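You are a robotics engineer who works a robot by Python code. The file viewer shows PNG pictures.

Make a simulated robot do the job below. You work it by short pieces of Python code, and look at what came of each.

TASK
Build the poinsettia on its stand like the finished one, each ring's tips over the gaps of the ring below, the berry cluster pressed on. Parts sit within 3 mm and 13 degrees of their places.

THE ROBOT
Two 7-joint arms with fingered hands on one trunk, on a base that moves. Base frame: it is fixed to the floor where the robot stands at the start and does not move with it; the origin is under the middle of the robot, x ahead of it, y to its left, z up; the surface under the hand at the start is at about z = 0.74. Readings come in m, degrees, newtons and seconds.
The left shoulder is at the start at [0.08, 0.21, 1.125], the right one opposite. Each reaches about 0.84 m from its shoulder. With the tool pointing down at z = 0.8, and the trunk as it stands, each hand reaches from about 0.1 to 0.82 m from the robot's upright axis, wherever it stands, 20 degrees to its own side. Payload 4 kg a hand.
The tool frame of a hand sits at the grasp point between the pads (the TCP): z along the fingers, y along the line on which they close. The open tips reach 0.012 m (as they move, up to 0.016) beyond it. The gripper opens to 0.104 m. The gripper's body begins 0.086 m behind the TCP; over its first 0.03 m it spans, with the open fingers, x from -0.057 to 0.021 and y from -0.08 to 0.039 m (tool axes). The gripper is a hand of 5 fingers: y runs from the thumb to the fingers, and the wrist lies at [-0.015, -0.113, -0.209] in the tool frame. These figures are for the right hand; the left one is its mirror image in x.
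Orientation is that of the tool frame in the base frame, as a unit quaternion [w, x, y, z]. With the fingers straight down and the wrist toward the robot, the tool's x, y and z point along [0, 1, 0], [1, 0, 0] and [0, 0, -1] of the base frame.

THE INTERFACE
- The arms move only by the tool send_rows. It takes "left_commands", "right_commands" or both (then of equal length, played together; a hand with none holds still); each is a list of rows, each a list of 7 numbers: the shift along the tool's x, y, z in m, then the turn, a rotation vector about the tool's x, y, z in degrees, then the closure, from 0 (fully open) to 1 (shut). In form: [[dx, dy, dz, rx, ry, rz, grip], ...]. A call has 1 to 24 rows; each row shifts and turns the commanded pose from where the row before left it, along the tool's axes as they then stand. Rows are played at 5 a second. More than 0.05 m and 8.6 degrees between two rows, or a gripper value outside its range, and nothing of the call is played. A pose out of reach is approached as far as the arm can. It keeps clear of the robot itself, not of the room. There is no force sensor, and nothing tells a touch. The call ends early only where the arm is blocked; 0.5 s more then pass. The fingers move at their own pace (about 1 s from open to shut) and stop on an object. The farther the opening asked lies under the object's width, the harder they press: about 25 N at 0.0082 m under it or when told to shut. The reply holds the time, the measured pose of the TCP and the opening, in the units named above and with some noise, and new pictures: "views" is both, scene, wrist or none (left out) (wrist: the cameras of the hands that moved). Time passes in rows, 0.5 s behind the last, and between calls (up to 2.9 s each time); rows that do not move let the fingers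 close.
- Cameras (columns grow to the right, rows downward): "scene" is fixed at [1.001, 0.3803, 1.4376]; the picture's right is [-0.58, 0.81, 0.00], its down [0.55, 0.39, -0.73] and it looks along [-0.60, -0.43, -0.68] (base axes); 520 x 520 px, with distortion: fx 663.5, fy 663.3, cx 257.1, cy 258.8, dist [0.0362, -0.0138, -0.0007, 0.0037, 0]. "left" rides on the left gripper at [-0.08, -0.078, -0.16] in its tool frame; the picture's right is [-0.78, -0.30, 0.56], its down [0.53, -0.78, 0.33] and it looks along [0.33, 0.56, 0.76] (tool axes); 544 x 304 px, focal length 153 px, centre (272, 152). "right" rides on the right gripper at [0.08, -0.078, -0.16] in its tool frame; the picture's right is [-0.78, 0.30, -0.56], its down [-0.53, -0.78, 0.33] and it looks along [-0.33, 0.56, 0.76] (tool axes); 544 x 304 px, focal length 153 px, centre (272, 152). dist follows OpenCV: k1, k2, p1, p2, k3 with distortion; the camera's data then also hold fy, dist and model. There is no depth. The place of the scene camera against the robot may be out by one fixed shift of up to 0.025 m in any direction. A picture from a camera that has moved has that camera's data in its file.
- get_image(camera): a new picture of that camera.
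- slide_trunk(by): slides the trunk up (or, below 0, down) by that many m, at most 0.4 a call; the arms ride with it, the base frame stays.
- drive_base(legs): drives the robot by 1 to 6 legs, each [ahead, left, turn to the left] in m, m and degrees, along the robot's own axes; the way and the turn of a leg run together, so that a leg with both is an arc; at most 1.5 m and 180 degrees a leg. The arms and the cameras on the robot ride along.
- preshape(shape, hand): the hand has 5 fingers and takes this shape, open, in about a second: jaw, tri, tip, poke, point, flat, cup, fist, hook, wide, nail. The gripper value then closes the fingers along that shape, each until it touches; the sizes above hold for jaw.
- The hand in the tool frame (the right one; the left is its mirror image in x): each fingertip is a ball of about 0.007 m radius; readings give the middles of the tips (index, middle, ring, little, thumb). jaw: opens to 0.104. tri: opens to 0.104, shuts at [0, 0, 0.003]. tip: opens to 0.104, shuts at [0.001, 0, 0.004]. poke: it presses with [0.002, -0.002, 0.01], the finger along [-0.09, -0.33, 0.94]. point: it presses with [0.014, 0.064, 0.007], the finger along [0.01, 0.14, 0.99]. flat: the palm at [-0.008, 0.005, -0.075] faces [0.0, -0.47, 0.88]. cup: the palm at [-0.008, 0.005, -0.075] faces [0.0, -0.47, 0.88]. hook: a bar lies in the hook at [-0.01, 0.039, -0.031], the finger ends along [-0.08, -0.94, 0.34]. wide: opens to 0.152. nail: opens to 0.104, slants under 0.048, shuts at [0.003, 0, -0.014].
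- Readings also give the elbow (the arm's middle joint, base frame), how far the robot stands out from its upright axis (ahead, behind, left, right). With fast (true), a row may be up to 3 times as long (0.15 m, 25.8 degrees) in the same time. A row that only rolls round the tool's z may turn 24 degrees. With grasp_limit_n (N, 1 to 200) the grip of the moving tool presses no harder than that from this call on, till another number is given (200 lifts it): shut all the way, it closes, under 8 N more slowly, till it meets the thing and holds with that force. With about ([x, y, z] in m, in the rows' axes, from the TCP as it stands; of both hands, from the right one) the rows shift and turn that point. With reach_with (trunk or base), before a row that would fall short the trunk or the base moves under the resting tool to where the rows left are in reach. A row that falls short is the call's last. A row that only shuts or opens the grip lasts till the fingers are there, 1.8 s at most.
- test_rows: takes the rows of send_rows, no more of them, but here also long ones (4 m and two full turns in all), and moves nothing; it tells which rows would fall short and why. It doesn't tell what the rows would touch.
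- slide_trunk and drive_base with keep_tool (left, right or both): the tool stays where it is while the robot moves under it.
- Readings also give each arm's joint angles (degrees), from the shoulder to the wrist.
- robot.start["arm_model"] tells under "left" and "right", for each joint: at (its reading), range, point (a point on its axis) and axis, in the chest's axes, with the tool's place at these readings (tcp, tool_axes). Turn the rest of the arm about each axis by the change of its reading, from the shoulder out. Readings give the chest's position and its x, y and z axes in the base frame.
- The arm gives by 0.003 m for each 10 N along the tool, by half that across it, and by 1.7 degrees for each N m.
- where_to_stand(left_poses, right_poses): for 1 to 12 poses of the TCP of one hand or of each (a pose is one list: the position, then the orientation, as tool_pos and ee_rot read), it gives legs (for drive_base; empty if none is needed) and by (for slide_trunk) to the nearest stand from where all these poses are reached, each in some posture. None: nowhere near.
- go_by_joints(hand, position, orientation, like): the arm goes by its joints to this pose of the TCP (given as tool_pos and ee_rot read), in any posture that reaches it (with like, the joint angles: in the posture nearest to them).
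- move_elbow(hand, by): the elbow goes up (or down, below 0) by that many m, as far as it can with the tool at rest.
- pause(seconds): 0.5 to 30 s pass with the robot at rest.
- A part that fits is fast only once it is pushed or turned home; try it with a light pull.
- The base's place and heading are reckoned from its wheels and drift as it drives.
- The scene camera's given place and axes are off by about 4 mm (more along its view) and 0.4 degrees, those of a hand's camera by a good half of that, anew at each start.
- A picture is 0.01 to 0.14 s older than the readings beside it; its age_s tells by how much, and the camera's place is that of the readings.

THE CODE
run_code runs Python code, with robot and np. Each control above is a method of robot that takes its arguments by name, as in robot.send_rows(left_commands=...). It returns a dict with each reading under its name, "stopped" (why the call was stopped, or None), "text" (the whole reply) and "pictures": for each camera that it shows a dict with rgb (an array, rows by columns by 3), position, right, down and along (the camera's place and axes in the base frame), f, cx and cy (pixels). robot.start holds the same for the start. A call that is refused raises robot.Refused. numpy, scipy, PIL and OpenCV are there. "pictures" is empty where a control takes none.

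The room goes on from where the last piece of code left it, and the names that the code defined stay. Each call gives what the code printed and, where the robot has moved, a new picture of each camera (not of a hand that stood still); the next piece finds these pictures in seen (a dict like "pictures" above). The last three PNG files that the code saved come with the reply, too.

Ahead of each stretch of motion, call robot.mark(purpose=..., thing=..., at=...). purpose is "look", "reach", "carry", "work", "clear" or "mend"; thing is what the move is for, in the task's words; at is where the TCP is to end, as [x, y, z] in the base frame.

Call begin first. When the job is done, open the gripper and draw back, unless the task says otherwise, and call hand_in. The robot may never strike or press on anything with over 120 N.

Request:
begin()

```text
The code runs in /workdir/runs/start0.
t: 0.0
left_tool_pos: [0.4634, 0.3337, 1.0758]
left_ee_rot: [-0.001, 0.707, 0.707, -0.001]
left_opening: 0.1036
left_shape: jaw
left_fingertips: [[-0.0057, 0.0578, 0.0031], [0.0113, 0.0591, 0.0036], [0.0278, 0.0604, 0.0004], [0.0437, 0.0572, -0.0196], [-0.0002, -0.0592, 0.0024]]
left_joint angles: [55.5, 74.4, -31.9, 103.4, 59.6, -115.4, 18.9]
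left_elbow: [0.2339, 0.4498, 1.0291]
right_tool_pos: [0.5491, -0.1977, 1.0631]
right_ee_rot: [0.0, 0.708, 0.707, -0.001]
right_opening: 0.1036
right_shape: jaw
right_fingertips: [[0.0056, 0.0587, 0.0025], [-0.011, 0.059, 0.0051], [-0.0283, 0.0592, -0.0002], [-0.0438, 0.0566, -0.0188], [-0.0001, -0.0586, 0.0022]]
right_joint angles: [23.9, 72.1, -30.2, 93.2, 34.3, -115.5, 24.5]
right_elbow: [0.331, -0.3324, 1.0175]
trunk travel left (down, up): [-0.5, 0.34]
robot x, y, heading: [-0.0005, 0.0006, 0.0]
stands out: [0.626, 0.27, 0.524, 0.402]
chest position: [0.0035, 0.0004, 1.1259]
chest axes: [[1.0, 0.0, -0.0028], [0.0, 1.0, -0.0005], [0.0028, 0.0005, 1.0]]
at 0 s; pictures: scene, right, left
```

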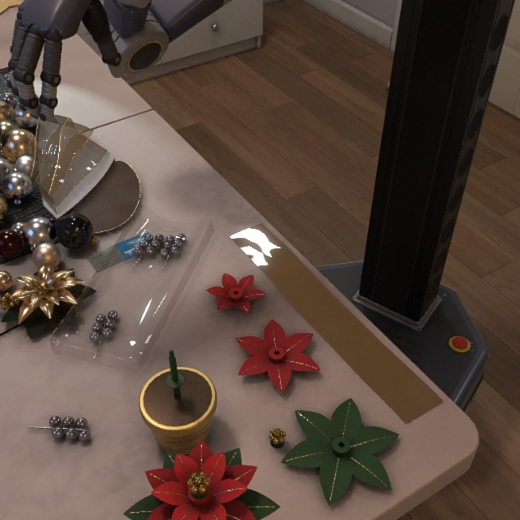

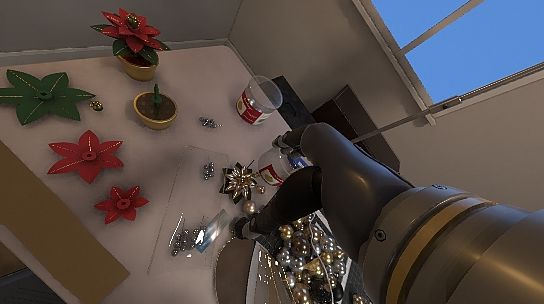

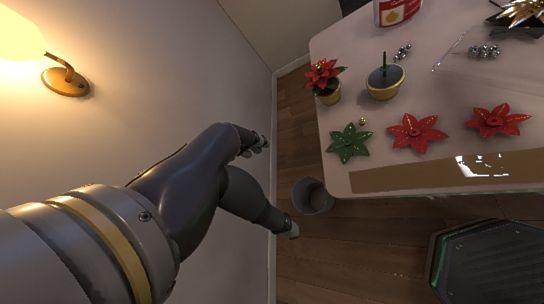

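```python
import numpy as np, cv2, json
from PIL import Image
print(robot.start.keys())
P=robot.start['pictures']
for k,v in P.items():
    print(k,{a:(b if a!='rgb' else b.shape) for a,b in v.items()})
print(robot.start['arm_model'])
def save(img,name,box=None,s=3):
    im=Image.fromarray(img)
    if box: im=im.crop(box)
    im=im.resize((im.width*s,im.height*s),Image.BICUBIC)
    im.save(name)
save(P['scene']['rgb'],'a.png',(110,250,420,520),4)
save(P['right']['rgb'],'b.png',(0,0,260,240),5)
save(P['left']['rgb'],'c.png',(290,30,544,190),5)
```

```text
dict_keys(['stopped', 'text', 't', 'left_tool_pos', 'left_ee_rot', 'left_opening', 'left_shape', 'left_fingertips', 'left_joint angles', 'left_elbow', 'right_tool_pos', 'right_ee_rot', 'right_opening', 'right_shape', 'right_fingertips', 'right_joint angles', 'right_elbow', 'trunk travel left (down, up)', 'robot x, y, heading', 'stands out', 'chest position', 'chest axes', 'pictures', 'arm_model'])
scene {'position': array([1.001 , 0.3803, 1.4376]), 'right': array([-0.5813,  0.8137,  0.    ]), 'down': array([ 0.5519,  0.3943, -0.7349]), 'along': array([-0.5979, -0.4272, -0.6782]), 'f': 663.5, 'cx': 257.1, 'cy': 258.8, 'fy': 663.3, 'dist': array([ 0.0362, -0.0138, -0.0007,  0.0037,  0.    ]), 'model': 'radial', 'age_s': 0.033, 'rgb': (520, 520, 3)}
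right {'position': array([ 0.471 , -0.1176,  1.2213]), 'right': array([ 0.2962, -0.7757,  0.5573]), 'down': array([-0.7768, -0.5351, -0.332 ]), 'along': array([ 0.5557, -0.3346, -0.7611]), 'f': 153.4, 'cx': 272.0, 'cy': 152.0, 'age_s': 0.021, 'rgb': (304, 544, 3)}
left {'position': array([0.386 , 0.2522, 1.2378]), 'right': array([-0.2955, -0.7766, -0.5564]), 'down': array([-0.7781,  0.5336, -0.3313]), 'along': array([ 0.5542,  0.335 , -0.762 ]), 'f': 153.4, 'cx': 272.0, 'cy': 152.0, 'age_s': 0.033, 'rgb': (304, 544, 3)}
{'left': {'at': [55.46, 74.44, -31.93, 103.36, 59.62, -115.39, 18.9], 'range': [[-107.0, 107.0], [-66.0, 124.0], [-147.0, 147.0], [2.0, 147.0], [-164.0, 164.0], [-115.0, 115.0], [-172.0, 172.0]], 'point': [[0.0767, 0.2094, 0.0704], [0.0769, 0.2094, 0.0004], [0.1261, 0.2808, -0.0235], [0.2297, 0.4498, -0.0958], [0.2569, 0.4067, -0.012], [0.3427, 0.3469, 0.1631], [0.3851, 0.3469, 0.1074]], 'axis': [[-0.0028, -0.0005, 1.0], [0.8237, -0.567, 0.002], [-0.547, -0.7937, 0.2663], [0.6201, -0.5978, -0.5081], [-0.4208, 0.2932, -0.8585], [-0.2577, -0.946, -0.1967], [-0.6053, -0.0007, 0.796]], 'slides': [False, False, False, False, False, False, False], 'tcp': [0.4571, 0.3321, -0.0456], 'tool_axes': [[-0.0002, 1.0, 0.0007], [1.0, 0.0002, 0.0044], [0.0044, 0.0007, -1.0]]}, 'right': {'at': [23.88, 72.15, -30.19, 93.25, 34.25, -115.47, 24.5], 'range': [[-107.0, 107.0], [-66.0, 124.0], [-147.0, 147.0], [2.0, 147.0], [-164.0, 164.0], [-115.0, 115.0], [-172.0, 172.0]], 'point': [[0.0767, -0.2106, 0.0702], [0.0769, -0.2106, 0.0002], [0.1553, -0.2452, -0.0272], [0.3294, -0.3332, -0.1076], [0.3492, -0.29, -0.0218], [0.4295, -0.2138, 0.1496], [0.4719, -0.2138, 0.0939]], 'axis': [[0.0028, 0.0005, -1.0], [-0.4048, -0.9144, -0.0016], [0.8712, -0.3851, -0.3044], [-0.2102, -0.853,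 0.4777], [0.3935, 0.3734, 0.8401], [0.33, -0.9103, 0.2501], [0.6054, 0.0008, -0.7959]], 'slides': [False, False, False, False, False, False, False], 'tcp': [0.5439, -0.1986, -0.0591], 'tool_axes': [[0.0001, 1.0, 0.0011], [1.0, -0.0001, 0.0045], [0.0045, 0.0011, -1.0]]}}
at 0 s; pictures: a.png, b.png, c.png
```

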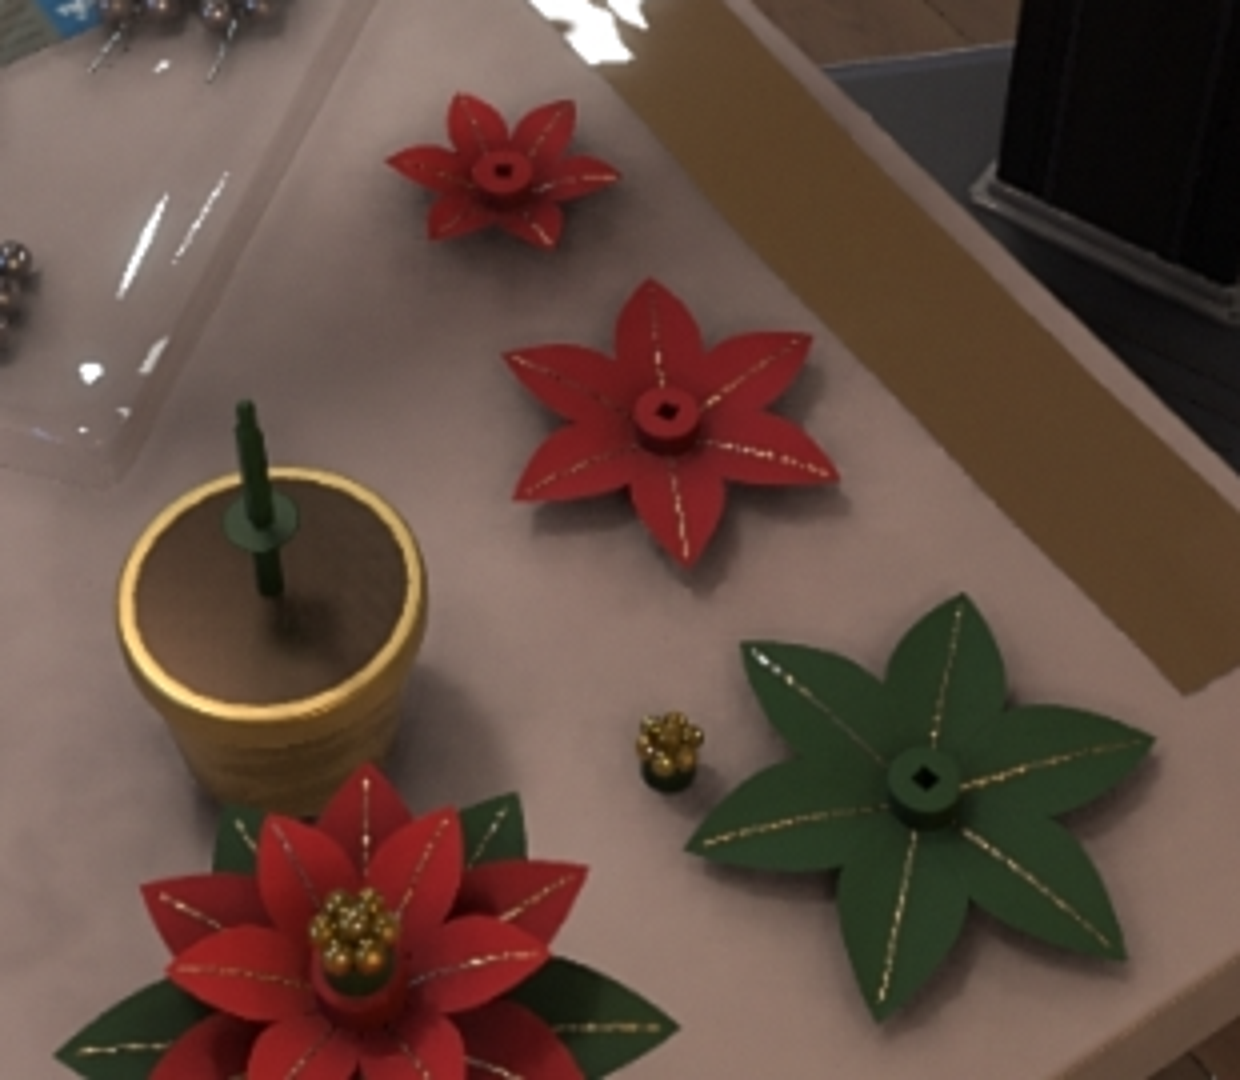

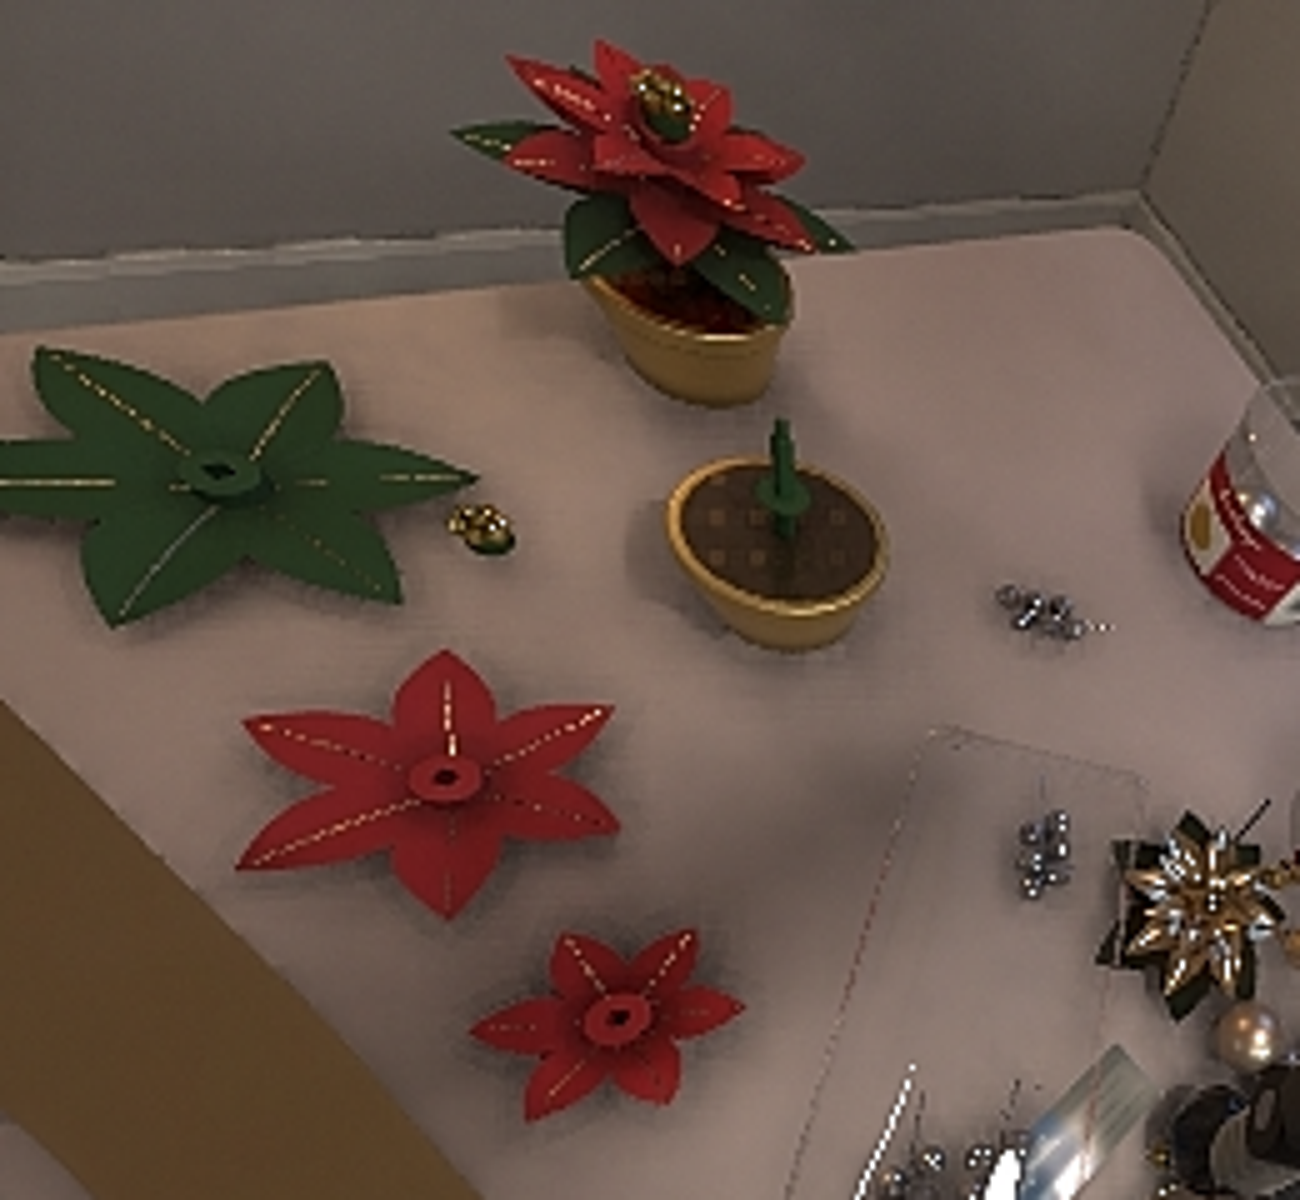

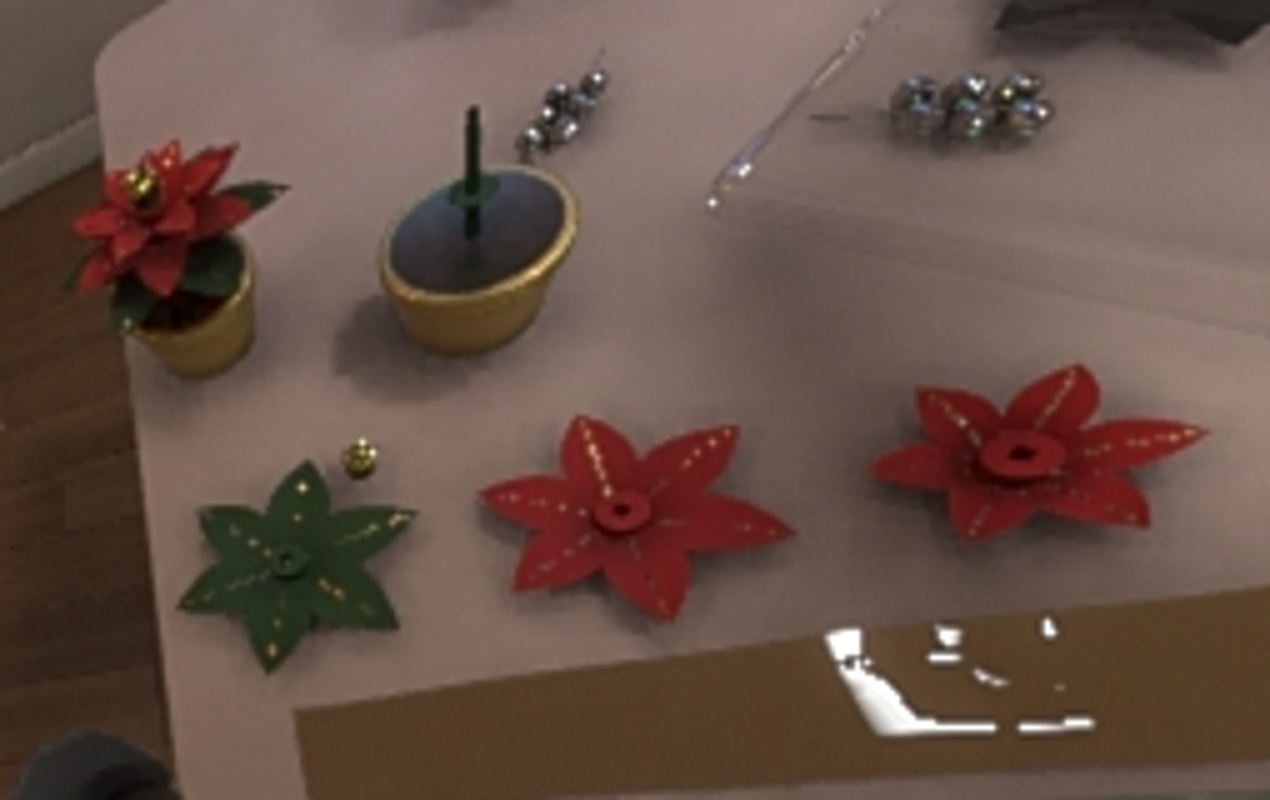

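```python
def avg(cam,n=8):
    ims=[];ps=[]
    for i in range(n):
        r=robot.get_image(camera=cam)
        p=r['pictures'][cam]; ims.append(p['rgb'].astype(np.float32)); ps.append(p)
    out=dict(ps[-1]); 
    for k in ['position','right','down','along']:
        out[k]=np.mean([p[k] for p in ps],axis=0)
    out['rgb']=np.clip(np.mean(ims,axis=0),0,255).astype(np.uint8)
    out['f32']=np.mean(ims,axis=0)
    return out
A0={c:avg(c,8) for c in ['scene','left','right']}
for k,v in A0.items():
    print(k,{a:b for a,b in v.items() if a not in('rgb','f32')})
def gam(img,g=0.7):
    return (255*(np.clip(img,0,255)/255.)**g).astype(np.uint8)
def crop(p,name,box,s,g=0.75,grid=10):
    img=gam(p['f32'] if 'f32' in p else p['rgb'],g)
    x0,y0,x1,y1=box
    sub=img[y0:y1,x0:x1]
    big=cv2.resize(sub,None,fx=s,fy=s,interpolation=cv2.INTER_CUBIC)
    if grid:
        for x in range((x0//grid+1)*grid,x1,grid):
            X=int((x-x0+0.5)*s); cv2.line(big,(X,0),(X,8),(255,255,0),1); cv2.putText(big,str(x),(X-12,20),0,0.38,(255,255,0),1)
        for y in range((y0//grid+1)*grid,y1,grid):
            Y=int((y-y0+0.5)*s); cv2.line(big,(0,Y),(8,Y),(255,255,0),1); cv2.putText(big,str(y),(10,Y+4),0,0.38,(255,255,0),1)
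    Image.fromarray(big).save(name)
    return big
crop(A0['scene'],'a.png',(130,340,230,460),10)
crop(A0['scene'],'b.png',(260,390,410,515),8)
crop(A0['scene'],'c.png',(195,260,330,400),8)
```

```text
scene {'position': array([1.001 , 0.3803, 1.4376]), 'right': array([-0.5813,  0.8137,  0.    ]), 'down': array([ 0.5519,  0.3943, -0.7349]), 'along': array([-0.5979, -0.4272, -0.6782]), 'f': 663.5, 'cx': 257.1, 'cy': 258.8, 'fy': 663.3, 'dist': array([ 0.0362, -0.0138, -0.0007,  0.0037,  0.    ]), 'model': 'radial', 'age_s': 0.033}
left {'position': array([0.386 , 0.2522, 1.2378]), 'right': array([-0.2955, -0.7766, -0.5564]), 'down': array([-0.7781,  0.5336, -0.3313]), 'along': array([ 0.5542,  0.335 , -0.762 ]), 'f': 153.4, 'cx': 272.0, 'cy': 152.0, 'age_s': 0.033}
right {'position': array([ 0.471 , -0.1176,  1.2213]), 'right': array([ 0.2962, -0.7757,  0.5573]), 'down': array([-0.7768, -0.5351, -0.332 ]), 'along': array([ 0.5557, -0.3346, -0.7611]), 'f': 153.4, 'cx': 272.0, 'cy': 152.0, 'age_s': 0.021}
at 0 s; pictures: a.png, b.png, c.png
```

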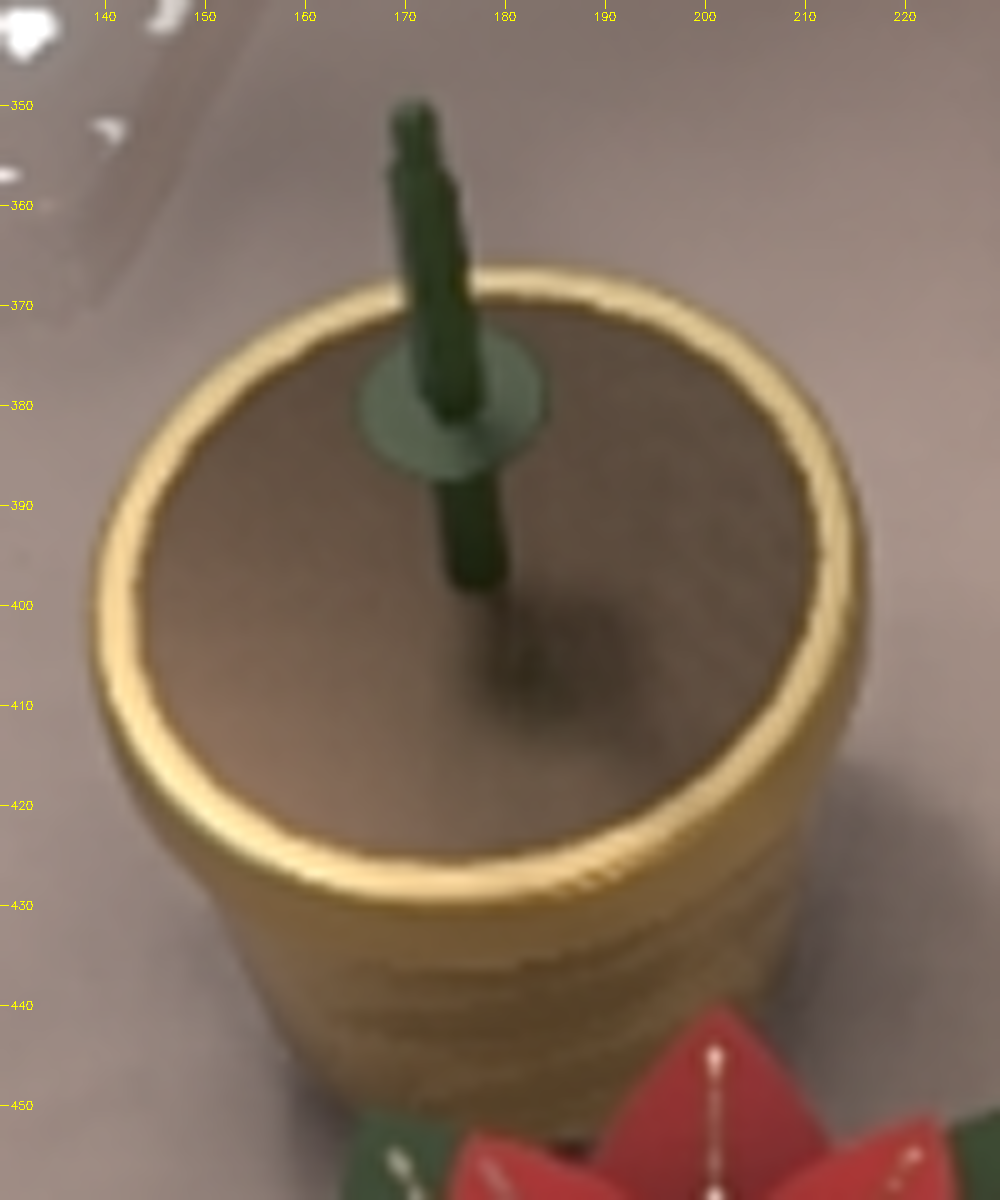

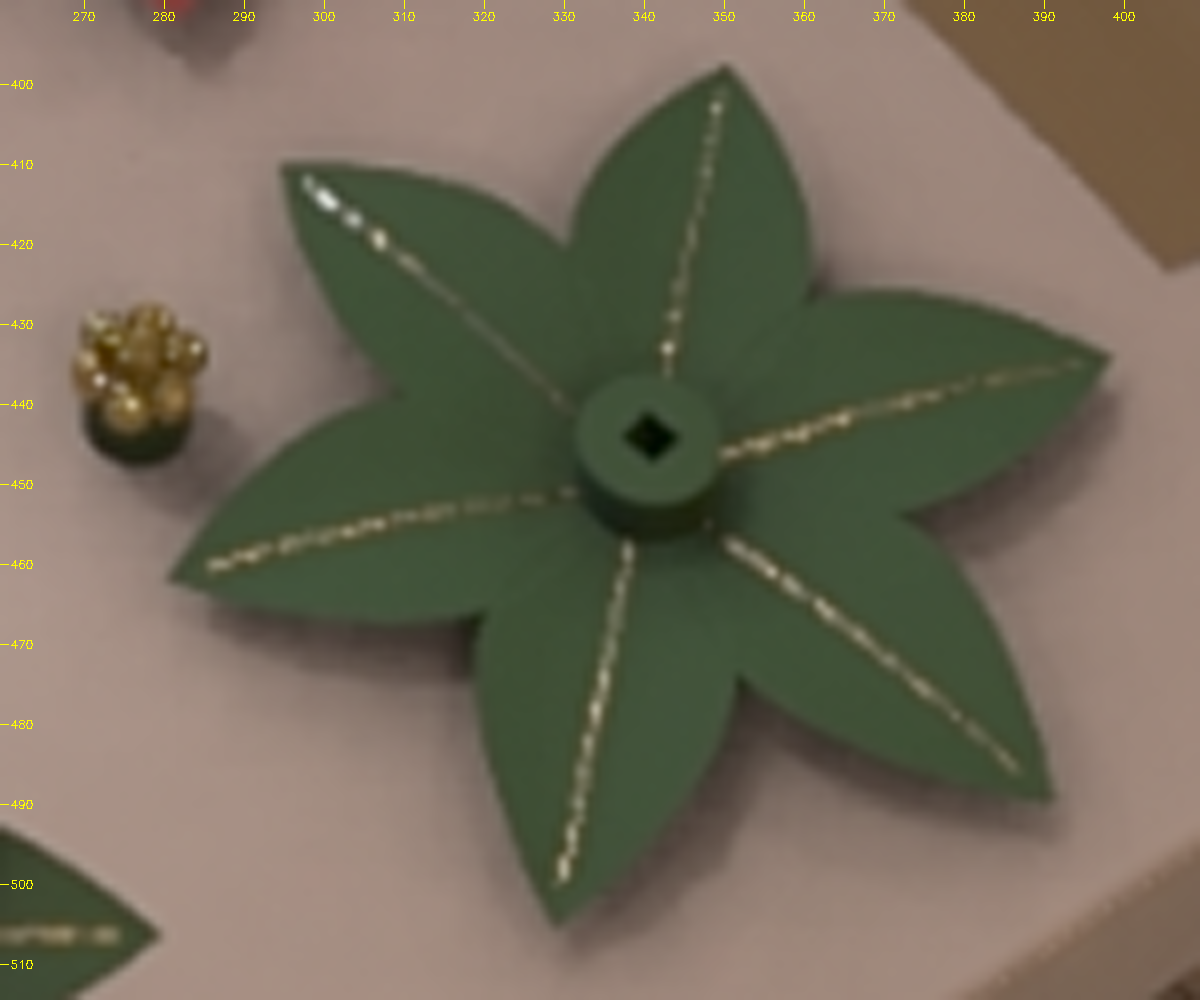

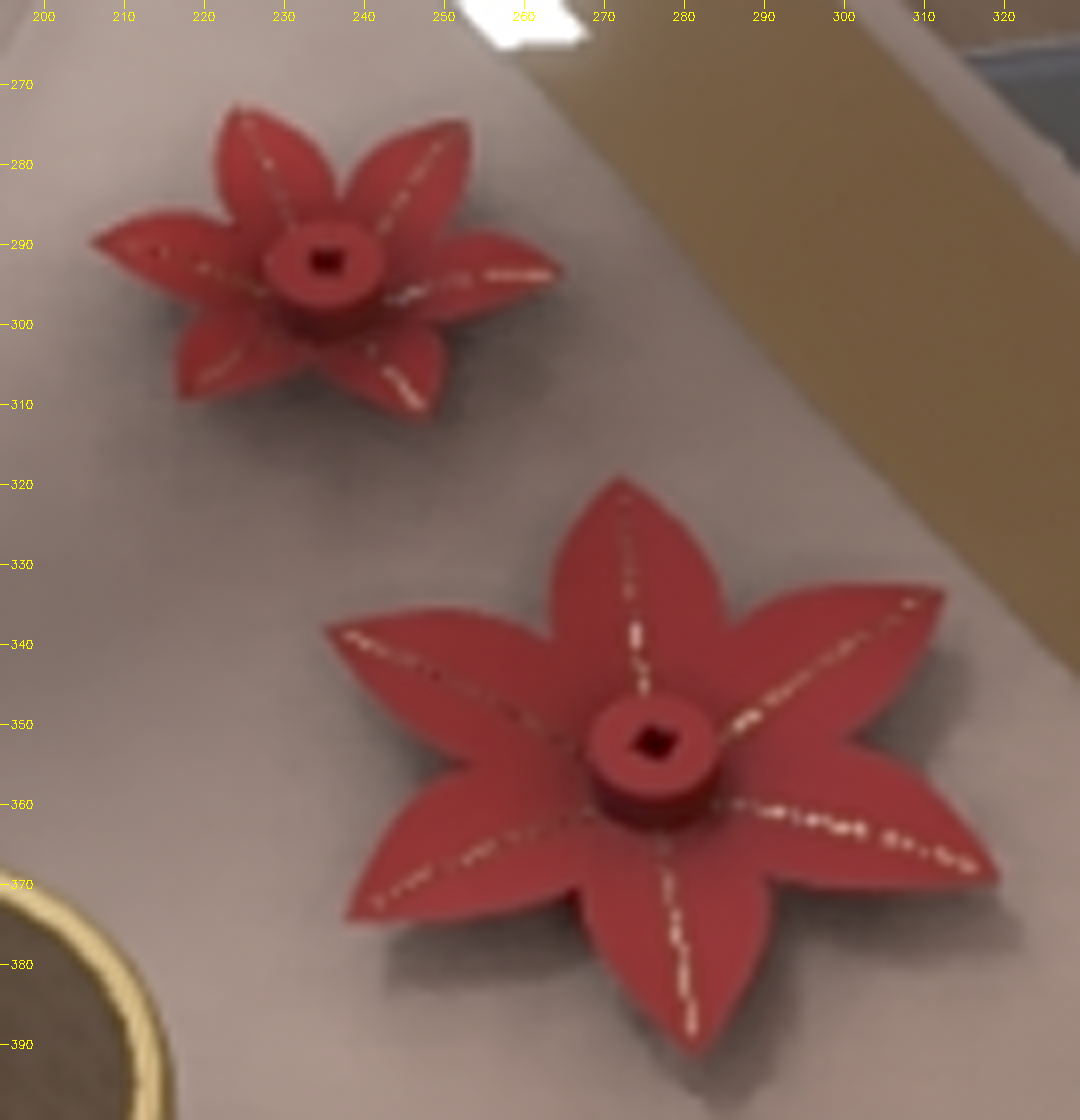

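```python
crop(A0['scene'],'a.png',(158,344,192,404),20,g=0.55,grid=5)
crop(A0['right'],'b.png',(0,60,130,190),9,g=0.65)
crop(A0['right'],'c.png',(85,0,190,135),9,g=0.65)
```

```text
at 0 s; pictures: a.png, b.png, c.png
```

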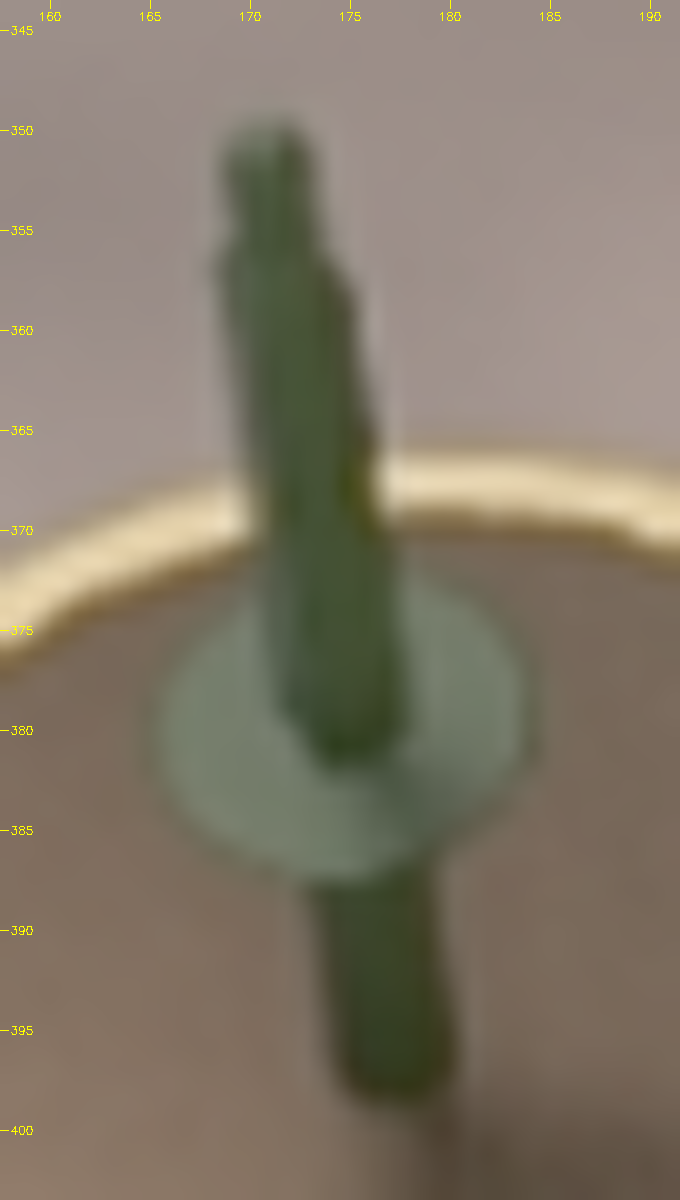

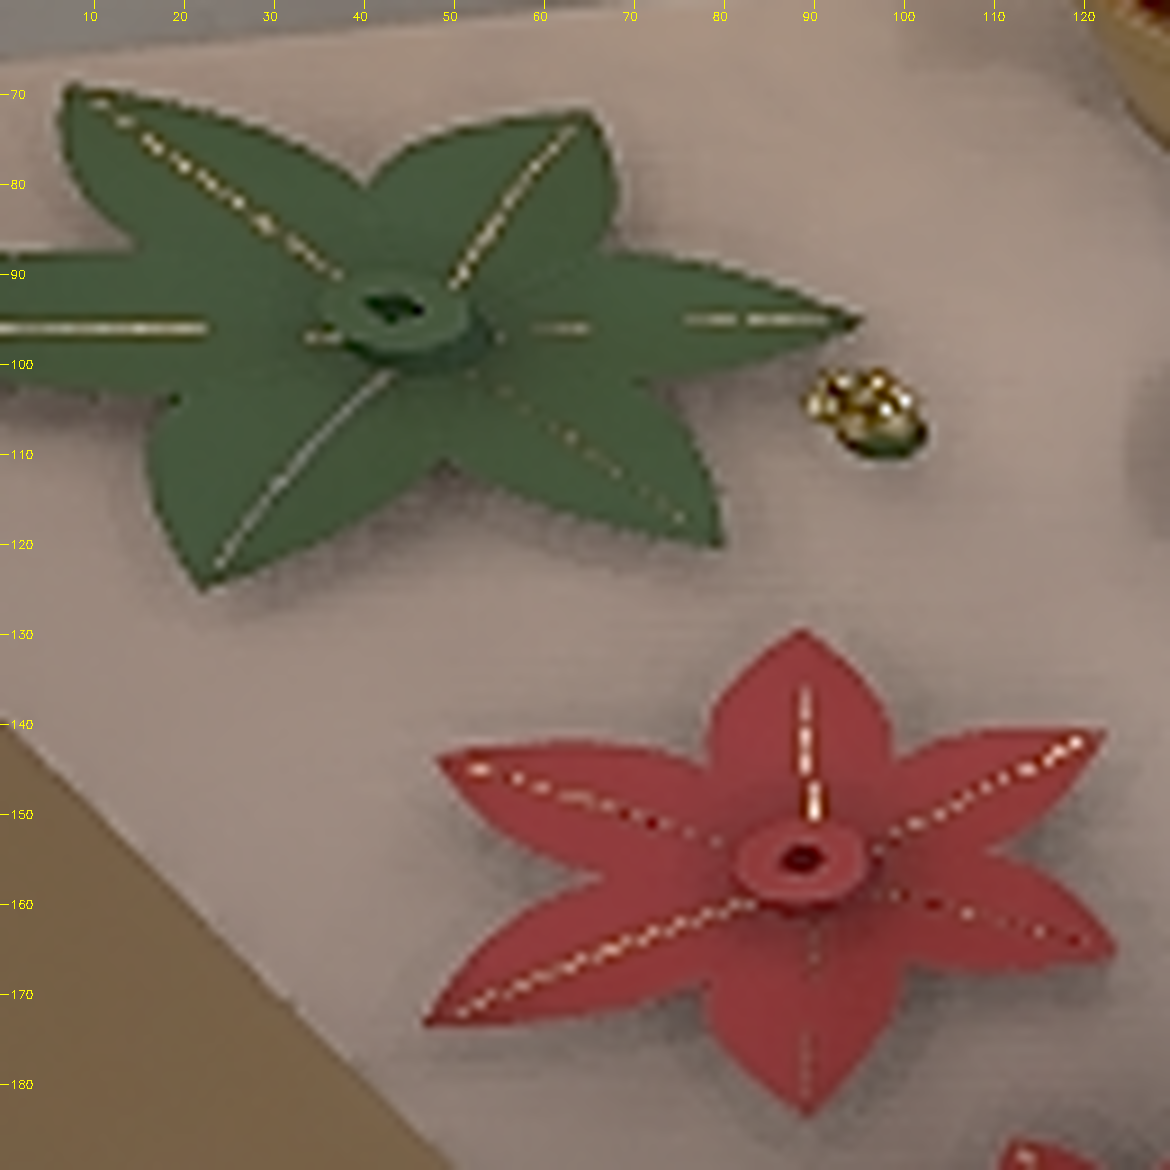

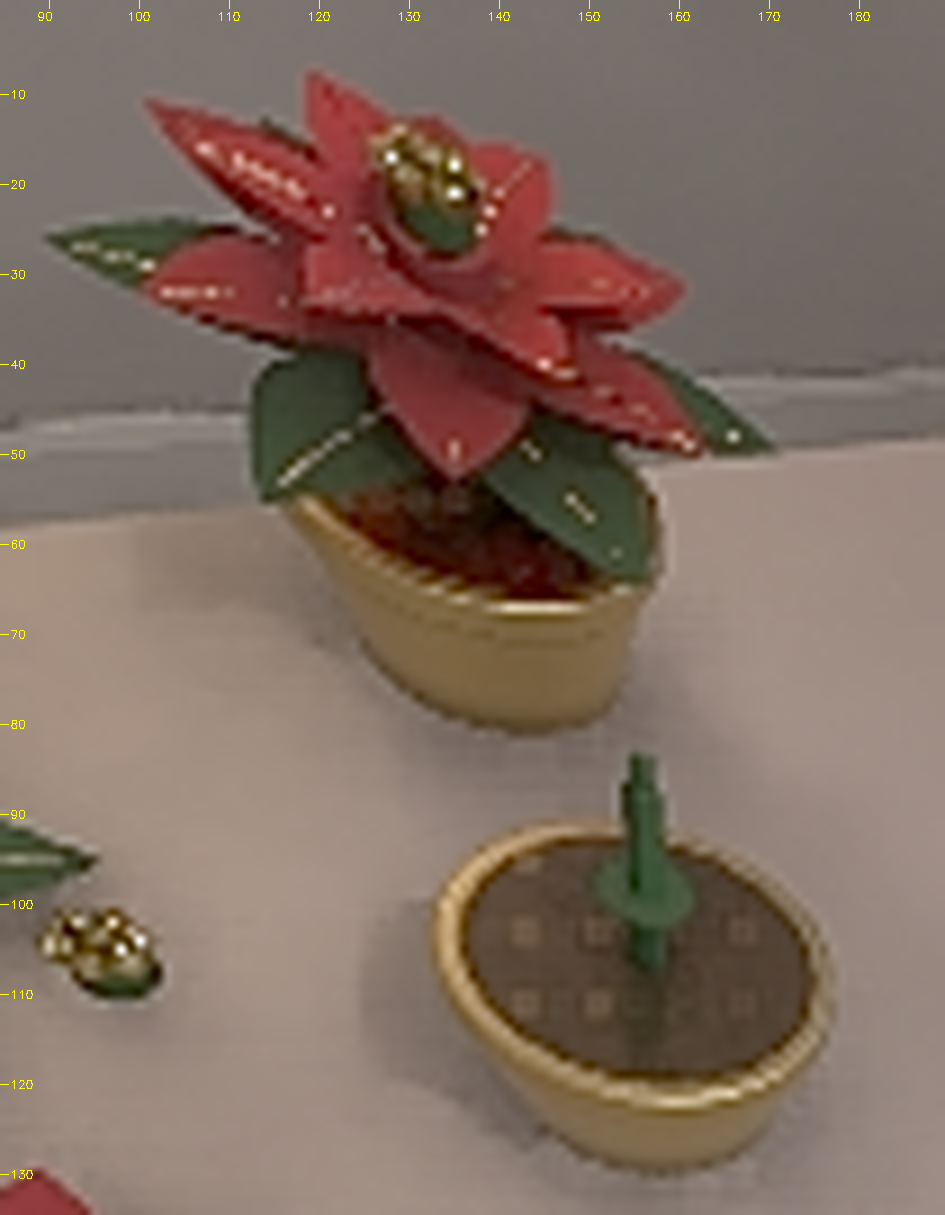

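```python
crop(A0['right'],'a.png',(85,175,160,235),14,g=0.65)
crop(A0['left'],'b.png',(300,45,415,170),9,g=0.65)
crop(A0['left'],'c.png',(380,95,540,160),8,g=0.65)
```

```text
at 0 s; pictures: a.png, b.png, c.png
```

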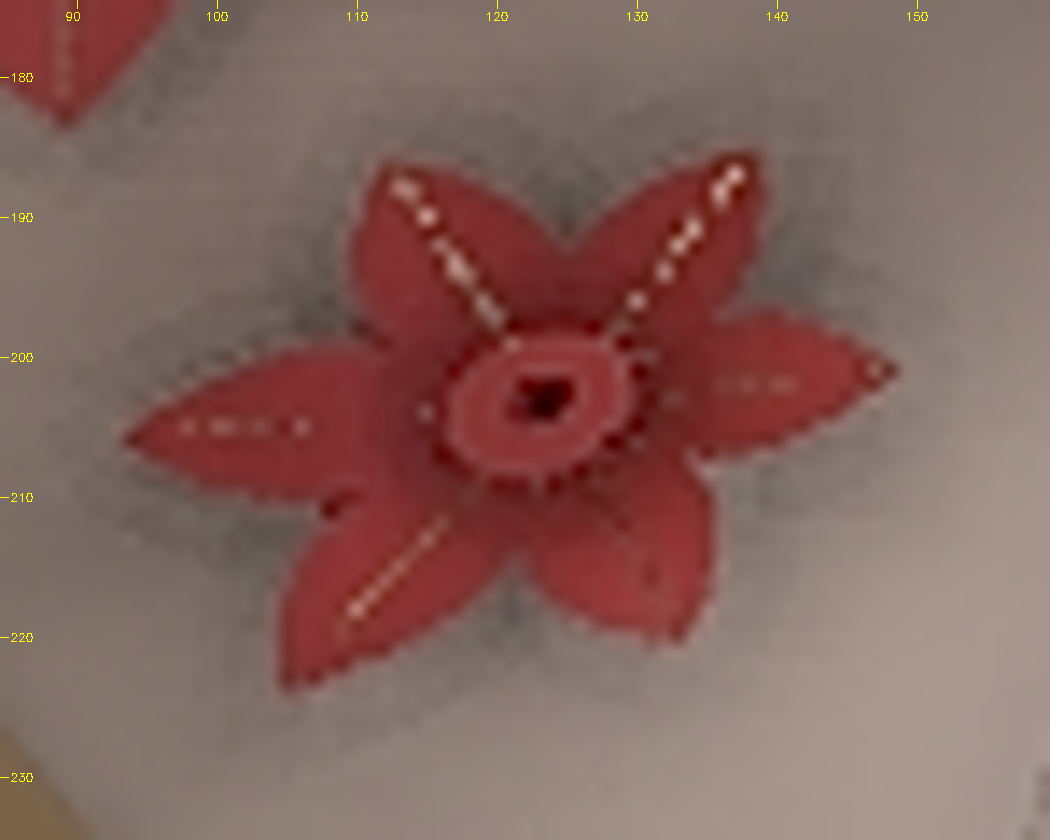

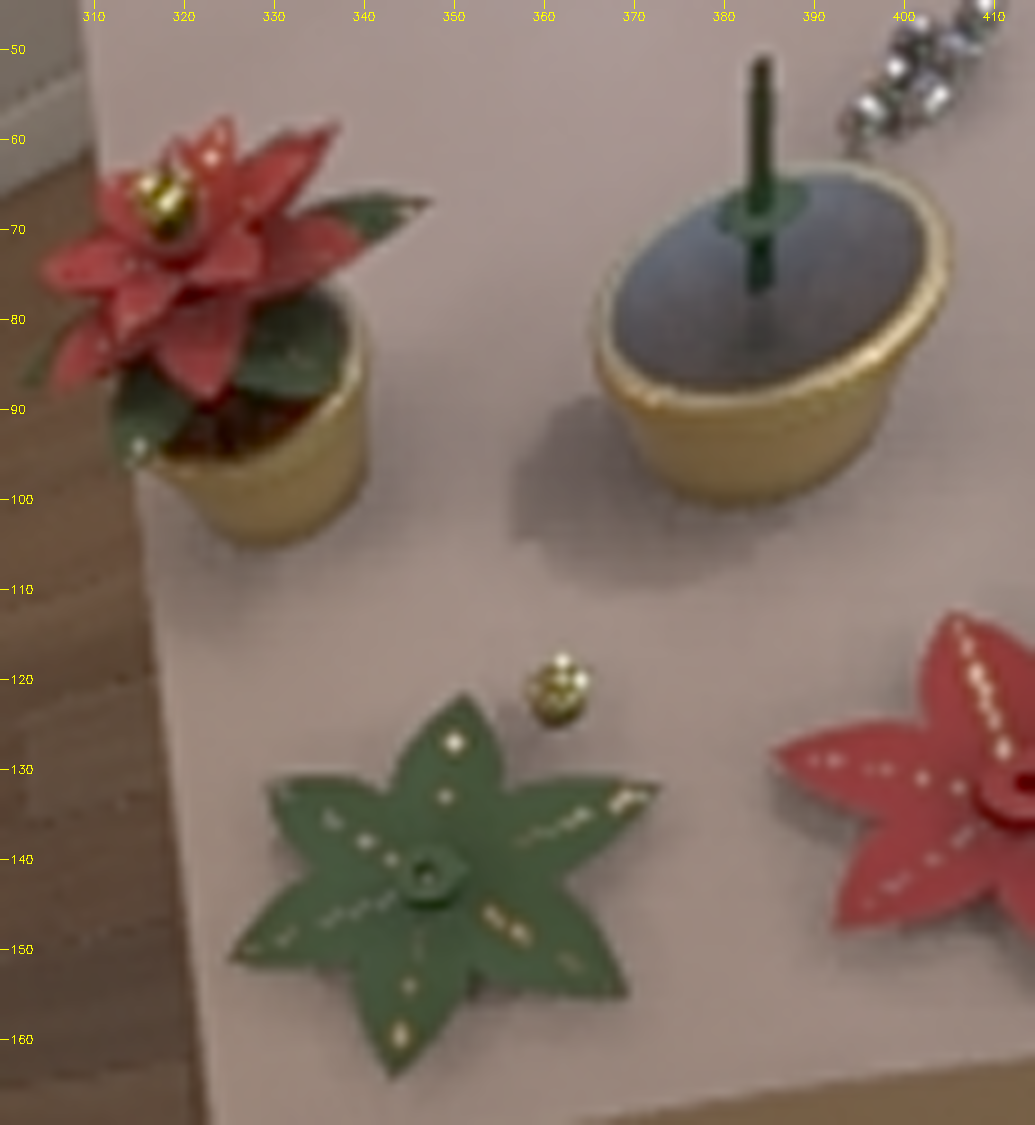

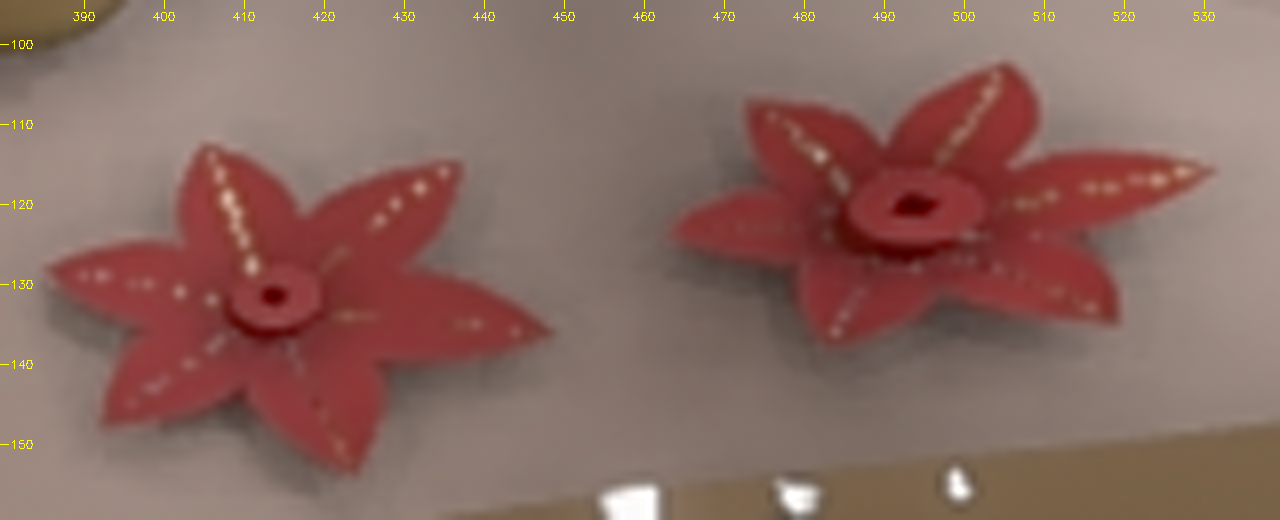

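```python
from scipy.spatial.transform import Rotation as Ro
from scipy.optimize import least_squares
def px(pts,x0,y0,s): return np.array(pts,float)/s+np.array([x0,y0])-0.5
def camRT(p,corr=None):
    R=np.array([p['right'],p['down'],p['along']]).T
    u,_,vt=np.linalg.svd(R); R=u@vt
    t=np.array(p['position'],float)
    if corr is not None:
        t=t+R@corr[:3]; R=R@Ro.from_rotvec(corr[3:6]).as_matrix()
    return R,t
def proj(p,X,corr=None):
    R,t=camRT(p,corr)
    X=np.atleast_2d(X); c=(X-t)@R
    x=c[:,0]/c[:,2]; y=c[:,1]/c[:,2]
    if 'dist' in p:
        k1,k2,p1,p2,k3=p['dist']; r2=x*x+y*y; d=1+k1*r2+k2*r2**2+k3*r2**3
        x,y=x*d+2*p1*x*y+p2*(r2+2*x*x), y*d+p1*(r2+2*y*y)+2*p2*x*y
        return np.c_[p['f']*x+p['cx'],p['fy']*y+p['cy']]
    return np.c_[p['f']*x+p['cx']-0.5,p['f']*y+p['cy']-0.5]
def ray(p,uv,corr=None):
    R,t=camRT(p,corr); uv=np.atleast_2d(np.array(uv,float))
    if 'dist' in p:
        K=np.array([[p['f'],0,p['cx']],[0,p['fy'],p['cy']],[0,0,1]])
        xy=cv2.undistortPoints(uv.reshape(-1,1,2),K,np.array(p['dist'])).reshape(-1,2)
    else: xy=(uv+0.5-[p['cx'],p['cy']])/p['f']
    d=np.c_[xy,np.ones(len(xy))]@R.T
    return t,d/np.linalg.norm(d,axis=1)[:,None]
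def onz(p,uv,z,corr=None):
    t,d=ray(p,uv,corr); return t+d*((z-t[2])/d[:,2])[:,None]
def tri(obs):
    A=np.zeros((3,3));b=np.zeros(3)
    for p,uv,c in obs:
        t,d=ray(p,uv,c); d=d[0]; M=np.eye(3)-np.outer(d,d); A+=M;b+=M@t
    return np.linalg.solve(A,b)
O={'scene':{},'right':{},'left':{}}
O['scene']['G']=(px([(727,63),(1113,356),(1055,800),(556,930),(166,580),(280,163)],260,390,8),px((651,437),260,390,8))
O['scene']['B']=(px([(620,474),(947,591),(1002,882),(696,1057),(345,920),(323,628)],195,260,8),px((655,743),195,260,8))
O['scene']['S']=(px([(236,102),(468,120),(566,271),(428,422),(179,401),(90,242)],195,260,8),px((327,262),195,260,8))
O['right']['G']=(px([(68,84),(590,113),(866,320),(724,547),(203,592)],0,60,9),px((394,308),0,60,9))
O['right']['B']=(px([(802,627),(1107,732),(1117,951),(807,1118),(421,1024),(436,759)],0,60,9),px((801,859),0,60,9))
O['right']['S']=(px([(388,160),(757,149),(902,370),(682,643),(286,693),(120,440)],85,175,14),px((541,400),85,175,14))
O['left']['G']=(px([(464,692),(663,787),(628,996),(393,1080),(229,960),(268,787)],300,45,9),px((426,872),300,45,9))
O['left']['B']=(px([(208,143),(463,161),(555,332),(357,475),(101,428),(45,271)],380,95,8),px((274,296),380,95,8))
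O['left']['S']=(px([(747,101),(1008,62),(1217,171),(1119,324),(832,349),(670,233)],380,95,8),px((914,205),380,95,8))
ST={'scene':(px((267,150),158,344,20),px((343,722),158,344,20)),'right':(px((641,762),85,0,9),px((644,892),85,0,9)),'left':(px((763,62),300,45,9),px((762,208),300,45,9))}
for k in 'GBS':
    print(k,tri([(A0[c],O[c][k][1],None) for c in ['left','right']]),tri([(A0[c],O[c][k][1],None) for c in O]))
for i in range(2): print(tri([(A0[c],ST[c][i],None) for c in ['left','right']]),tri([(A0[c],ST[c][i],None) for c in O]))
for k in 'GBS':
  for c in O:
    h=tri([(A0[c],O[c][k][1],None) for c in ['left','right']])
    T=onz(A0[c],O[c][k][0],h[2]); m=onz(A0[c],O[c][k][1],h[2])[0]
    print(k,c,m.round(4),np.linalg.norm(T-m,axis=1).round(4),np.degrees(np.arctan2(*(T-m)[:,[1,0]].T)).round(1))
```

```text
G [0.60495609 0.21246413 0.74948627] [0.60261099 0.21224068 0.75353285]
B [0.53389598 0.07280804 0.75153564] [0.53272466 0.07387623 0.7532957 ]
S [ 0.47590494 -0.03884879  0.75297684] [ 0.47509531 -0.03734552  0.75347853]
[0.69040826 0.03950815 0.88917618] [0.68906969 0.04116584 0.889466  ]
[0.69037626 0.03953996 0.83803403] [0.68878765 0.04097451 0.83894858]
G scene [0.5979 0.2124 0.7495] [0.0681 0.0708 0.0754 0.0781 0.0752 0.0703] [-159.8  136.9   77.3   20.6  -36.4  -96.5]
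G right [0.6023 0.2112 0.7495] [0.0668 0.0684 0.0747 0.0779 0.077 ] [  80.9   15.9  -43.5 -100.7 -156.7]
G left [0.6078 0.2129 0.7495] [0.0699 0.0737 0.0752 0.0757 0.0723 0.0681] [ -41.3 -103.  -160.9  141.2   82.3   22.3]
B scene [0.5298 0.0749 0.7515] [0.0599 0.0602 0.0621 0.0629 0.0622 0.0607] [-139.9  158.9   98.2   40.1  -18.7  -78.5]
B right [0.5316 0.0721 0.7515] [0.0606 0.0618 0.0613 0.0625 0.0612 0.0597] [  39.1  -21.1  -80.1 -139.9  160.2  101.1]
B left [0.5363 0.0731 0.7515] [0.0603 0.0614 0.0615 0.0626 0.0628 0.0608] [ -20.7  -81.2 -140.   160.4  100.8   41.6]
S scene [ 0.4736 -0.0351  0.753 ] [0.0453 0.0447 0.0431 0.0433 0.0424 0.0434] [-121.1 -178.9  122.6   61.    -0.9  -61.1]
S right [ 0.4737 -0.0394  0.753 ] [0.0438 0.0431 0.0438 0.0434 0.0436 0.0438] [  60.2    0.2  -60.1 -121.5  179.8  120.8]
S left [ 0.4781 -0.0384  0.753 ] [0.0437 0.0441 0.0447 0.0443 0.0439 0.042 ] [  -0.8  -60.6 -120.3 -178.8  121.9   60. ]
at 0 s; pictures: none, as the robot has not moved
```

```python
yaw0={'G':20.,'B':40.,'S':0.}
init={'G':[.604,.212,.752,.074,.745,20],'B':[.533,.073,.752,.061,.748,40],'S':[.476,-.039,.753,.044,.753,0]}
def tips(v): 
    a=np.radians(v[5]+60*np.arange(6)); return np.c_[v[0]+v[3]*np.cos(a),v[1]+v[3]*np.sin(a),np.full(6,v[4])]
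def unpack(x):
    return {'scene':x[0:6],'left':x[6:12],'right':x[12:18]},{k:x[18+6*i:24+6*i] for i,k in enumerate('GBS')},x[36:40]
def res(x):
    C,Rg,S=unpack(x); r=[]
    for c in O:
        for k in 'GBS':
            uv=proj(A0[c],tips(Rg[k]),C[c]); ob=O[c][k][0]
            d=ob[:,None]-uv[None]; j=np.linalg.norm(d,axis=2).argmin(1)
            r+=list((ob-uv[j]).ravel()/0.5)
            r+=list((O[c][k][1]-proj(A0[c],Rg[k][:3],C[c])[0])/0.25)
        r+=list((ST[c][0]-proj(A0[c],[S[0],S[1],S[2]],C[c])[0])/np.array([0.3,0.8]))
        r+=list((ST[c][1]-proj(A0[c],[S[0],S[1],S[3]],C[c])[0])/0.3)
    r+=list(C['scene'][:3]/0.012)+list(C['scene'][3:]/np.radians(0.4))
    for c in['left','right']: r+=list(C[c][:3]/0.002)+list(C[c][3:]/np.radians(0.25))
    return np.array(r)
x0=np.r_[np.zeros(18),init['G'],init['B'],init['S'],.69,.04,.889,.838]
s=least_squares(res,x0,x_scale='jac')
C0,RG,STEM=unpack(s.x)
cov=np.linalg.inv(s.jac.T@s.jac); sd=np.sqrt(np.diag(cov))
np.set_printoptions(suppress=True,precision=4,linewidth=150)
print(s.cost,len(s.fun))
for c in C0: print(c,C0[c][:3],np.degrees(C0[c][3:]))
print(RG,STEM); print(sd[18:])
# rectified views of holes
def rect(p,ctr,half,corr,n=400,g=0.6):
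    u=np.linspace(half,-half,n)
    X=np.stack(np.meshgrid(u,u,indexing='ij'),-1).reshape(-1,2)  # row: +x up, col: +y left
    W=np.c_[X+np.array(ctr[:2]),np.full(len(X),ctr[2])]
    uv=proj(p,W,corr).astype(np.float32).reshape(n,n,2)
    return gam(cv2.remap(p['f32'],uv[...,0],uv[...,1],cv2.INTER_CUBIC),g)
rows=[np.hstack([rect(A0[c],RG[k][:3],0.02,C0[c],300) for k in 'GBS']+[rect(A0[c],[STEM[0],STEM[1],STEM[3]],0.02,C0[c],300)]) for c in O]
Image.fromarray(np.vstack(rows)).save('a.png')
crop(A0['scene'],'b.png',(120,430,290,520),7,g=0.65)
```

```text
15.387121738601655 154
scene [-0.0023 -0.0039 -0.0046] [-0.1651  0.0357  0.1775]
left [0.0013 0.0009 0.0008] [-0.0407  0.0931  0.1166]
right [ 0.0008 -0.0011 -0.0009] [ 0.2279 -0.2059  0.1267]
{'G': array([ 0.6025,  0.2125,  0.7554,  0.0734,  0.7476, 20.1399]), 'B': array([ 0.5326,  0.0744,  0.7549,  0.0614,  0.7529, 39.8641]), 'S': array([ 0.4748, -0.0366,  0.7544,  0.0435,  0.7559,  0.1325])} [0.6886 0.0411 0.8903 0.8401]
[0.0024 0.0023 0.0047 0.0006 0.0048 0.2301 0.0021 0.0019 0.0047 0.0006 0.0047 0.2512 0.002  0.002  0.0047 0.0004 0.0047 0.3023 0.0028 0.0018 0.0037
 0.0039]
at 0 s; pictures: a.png, b.png
```

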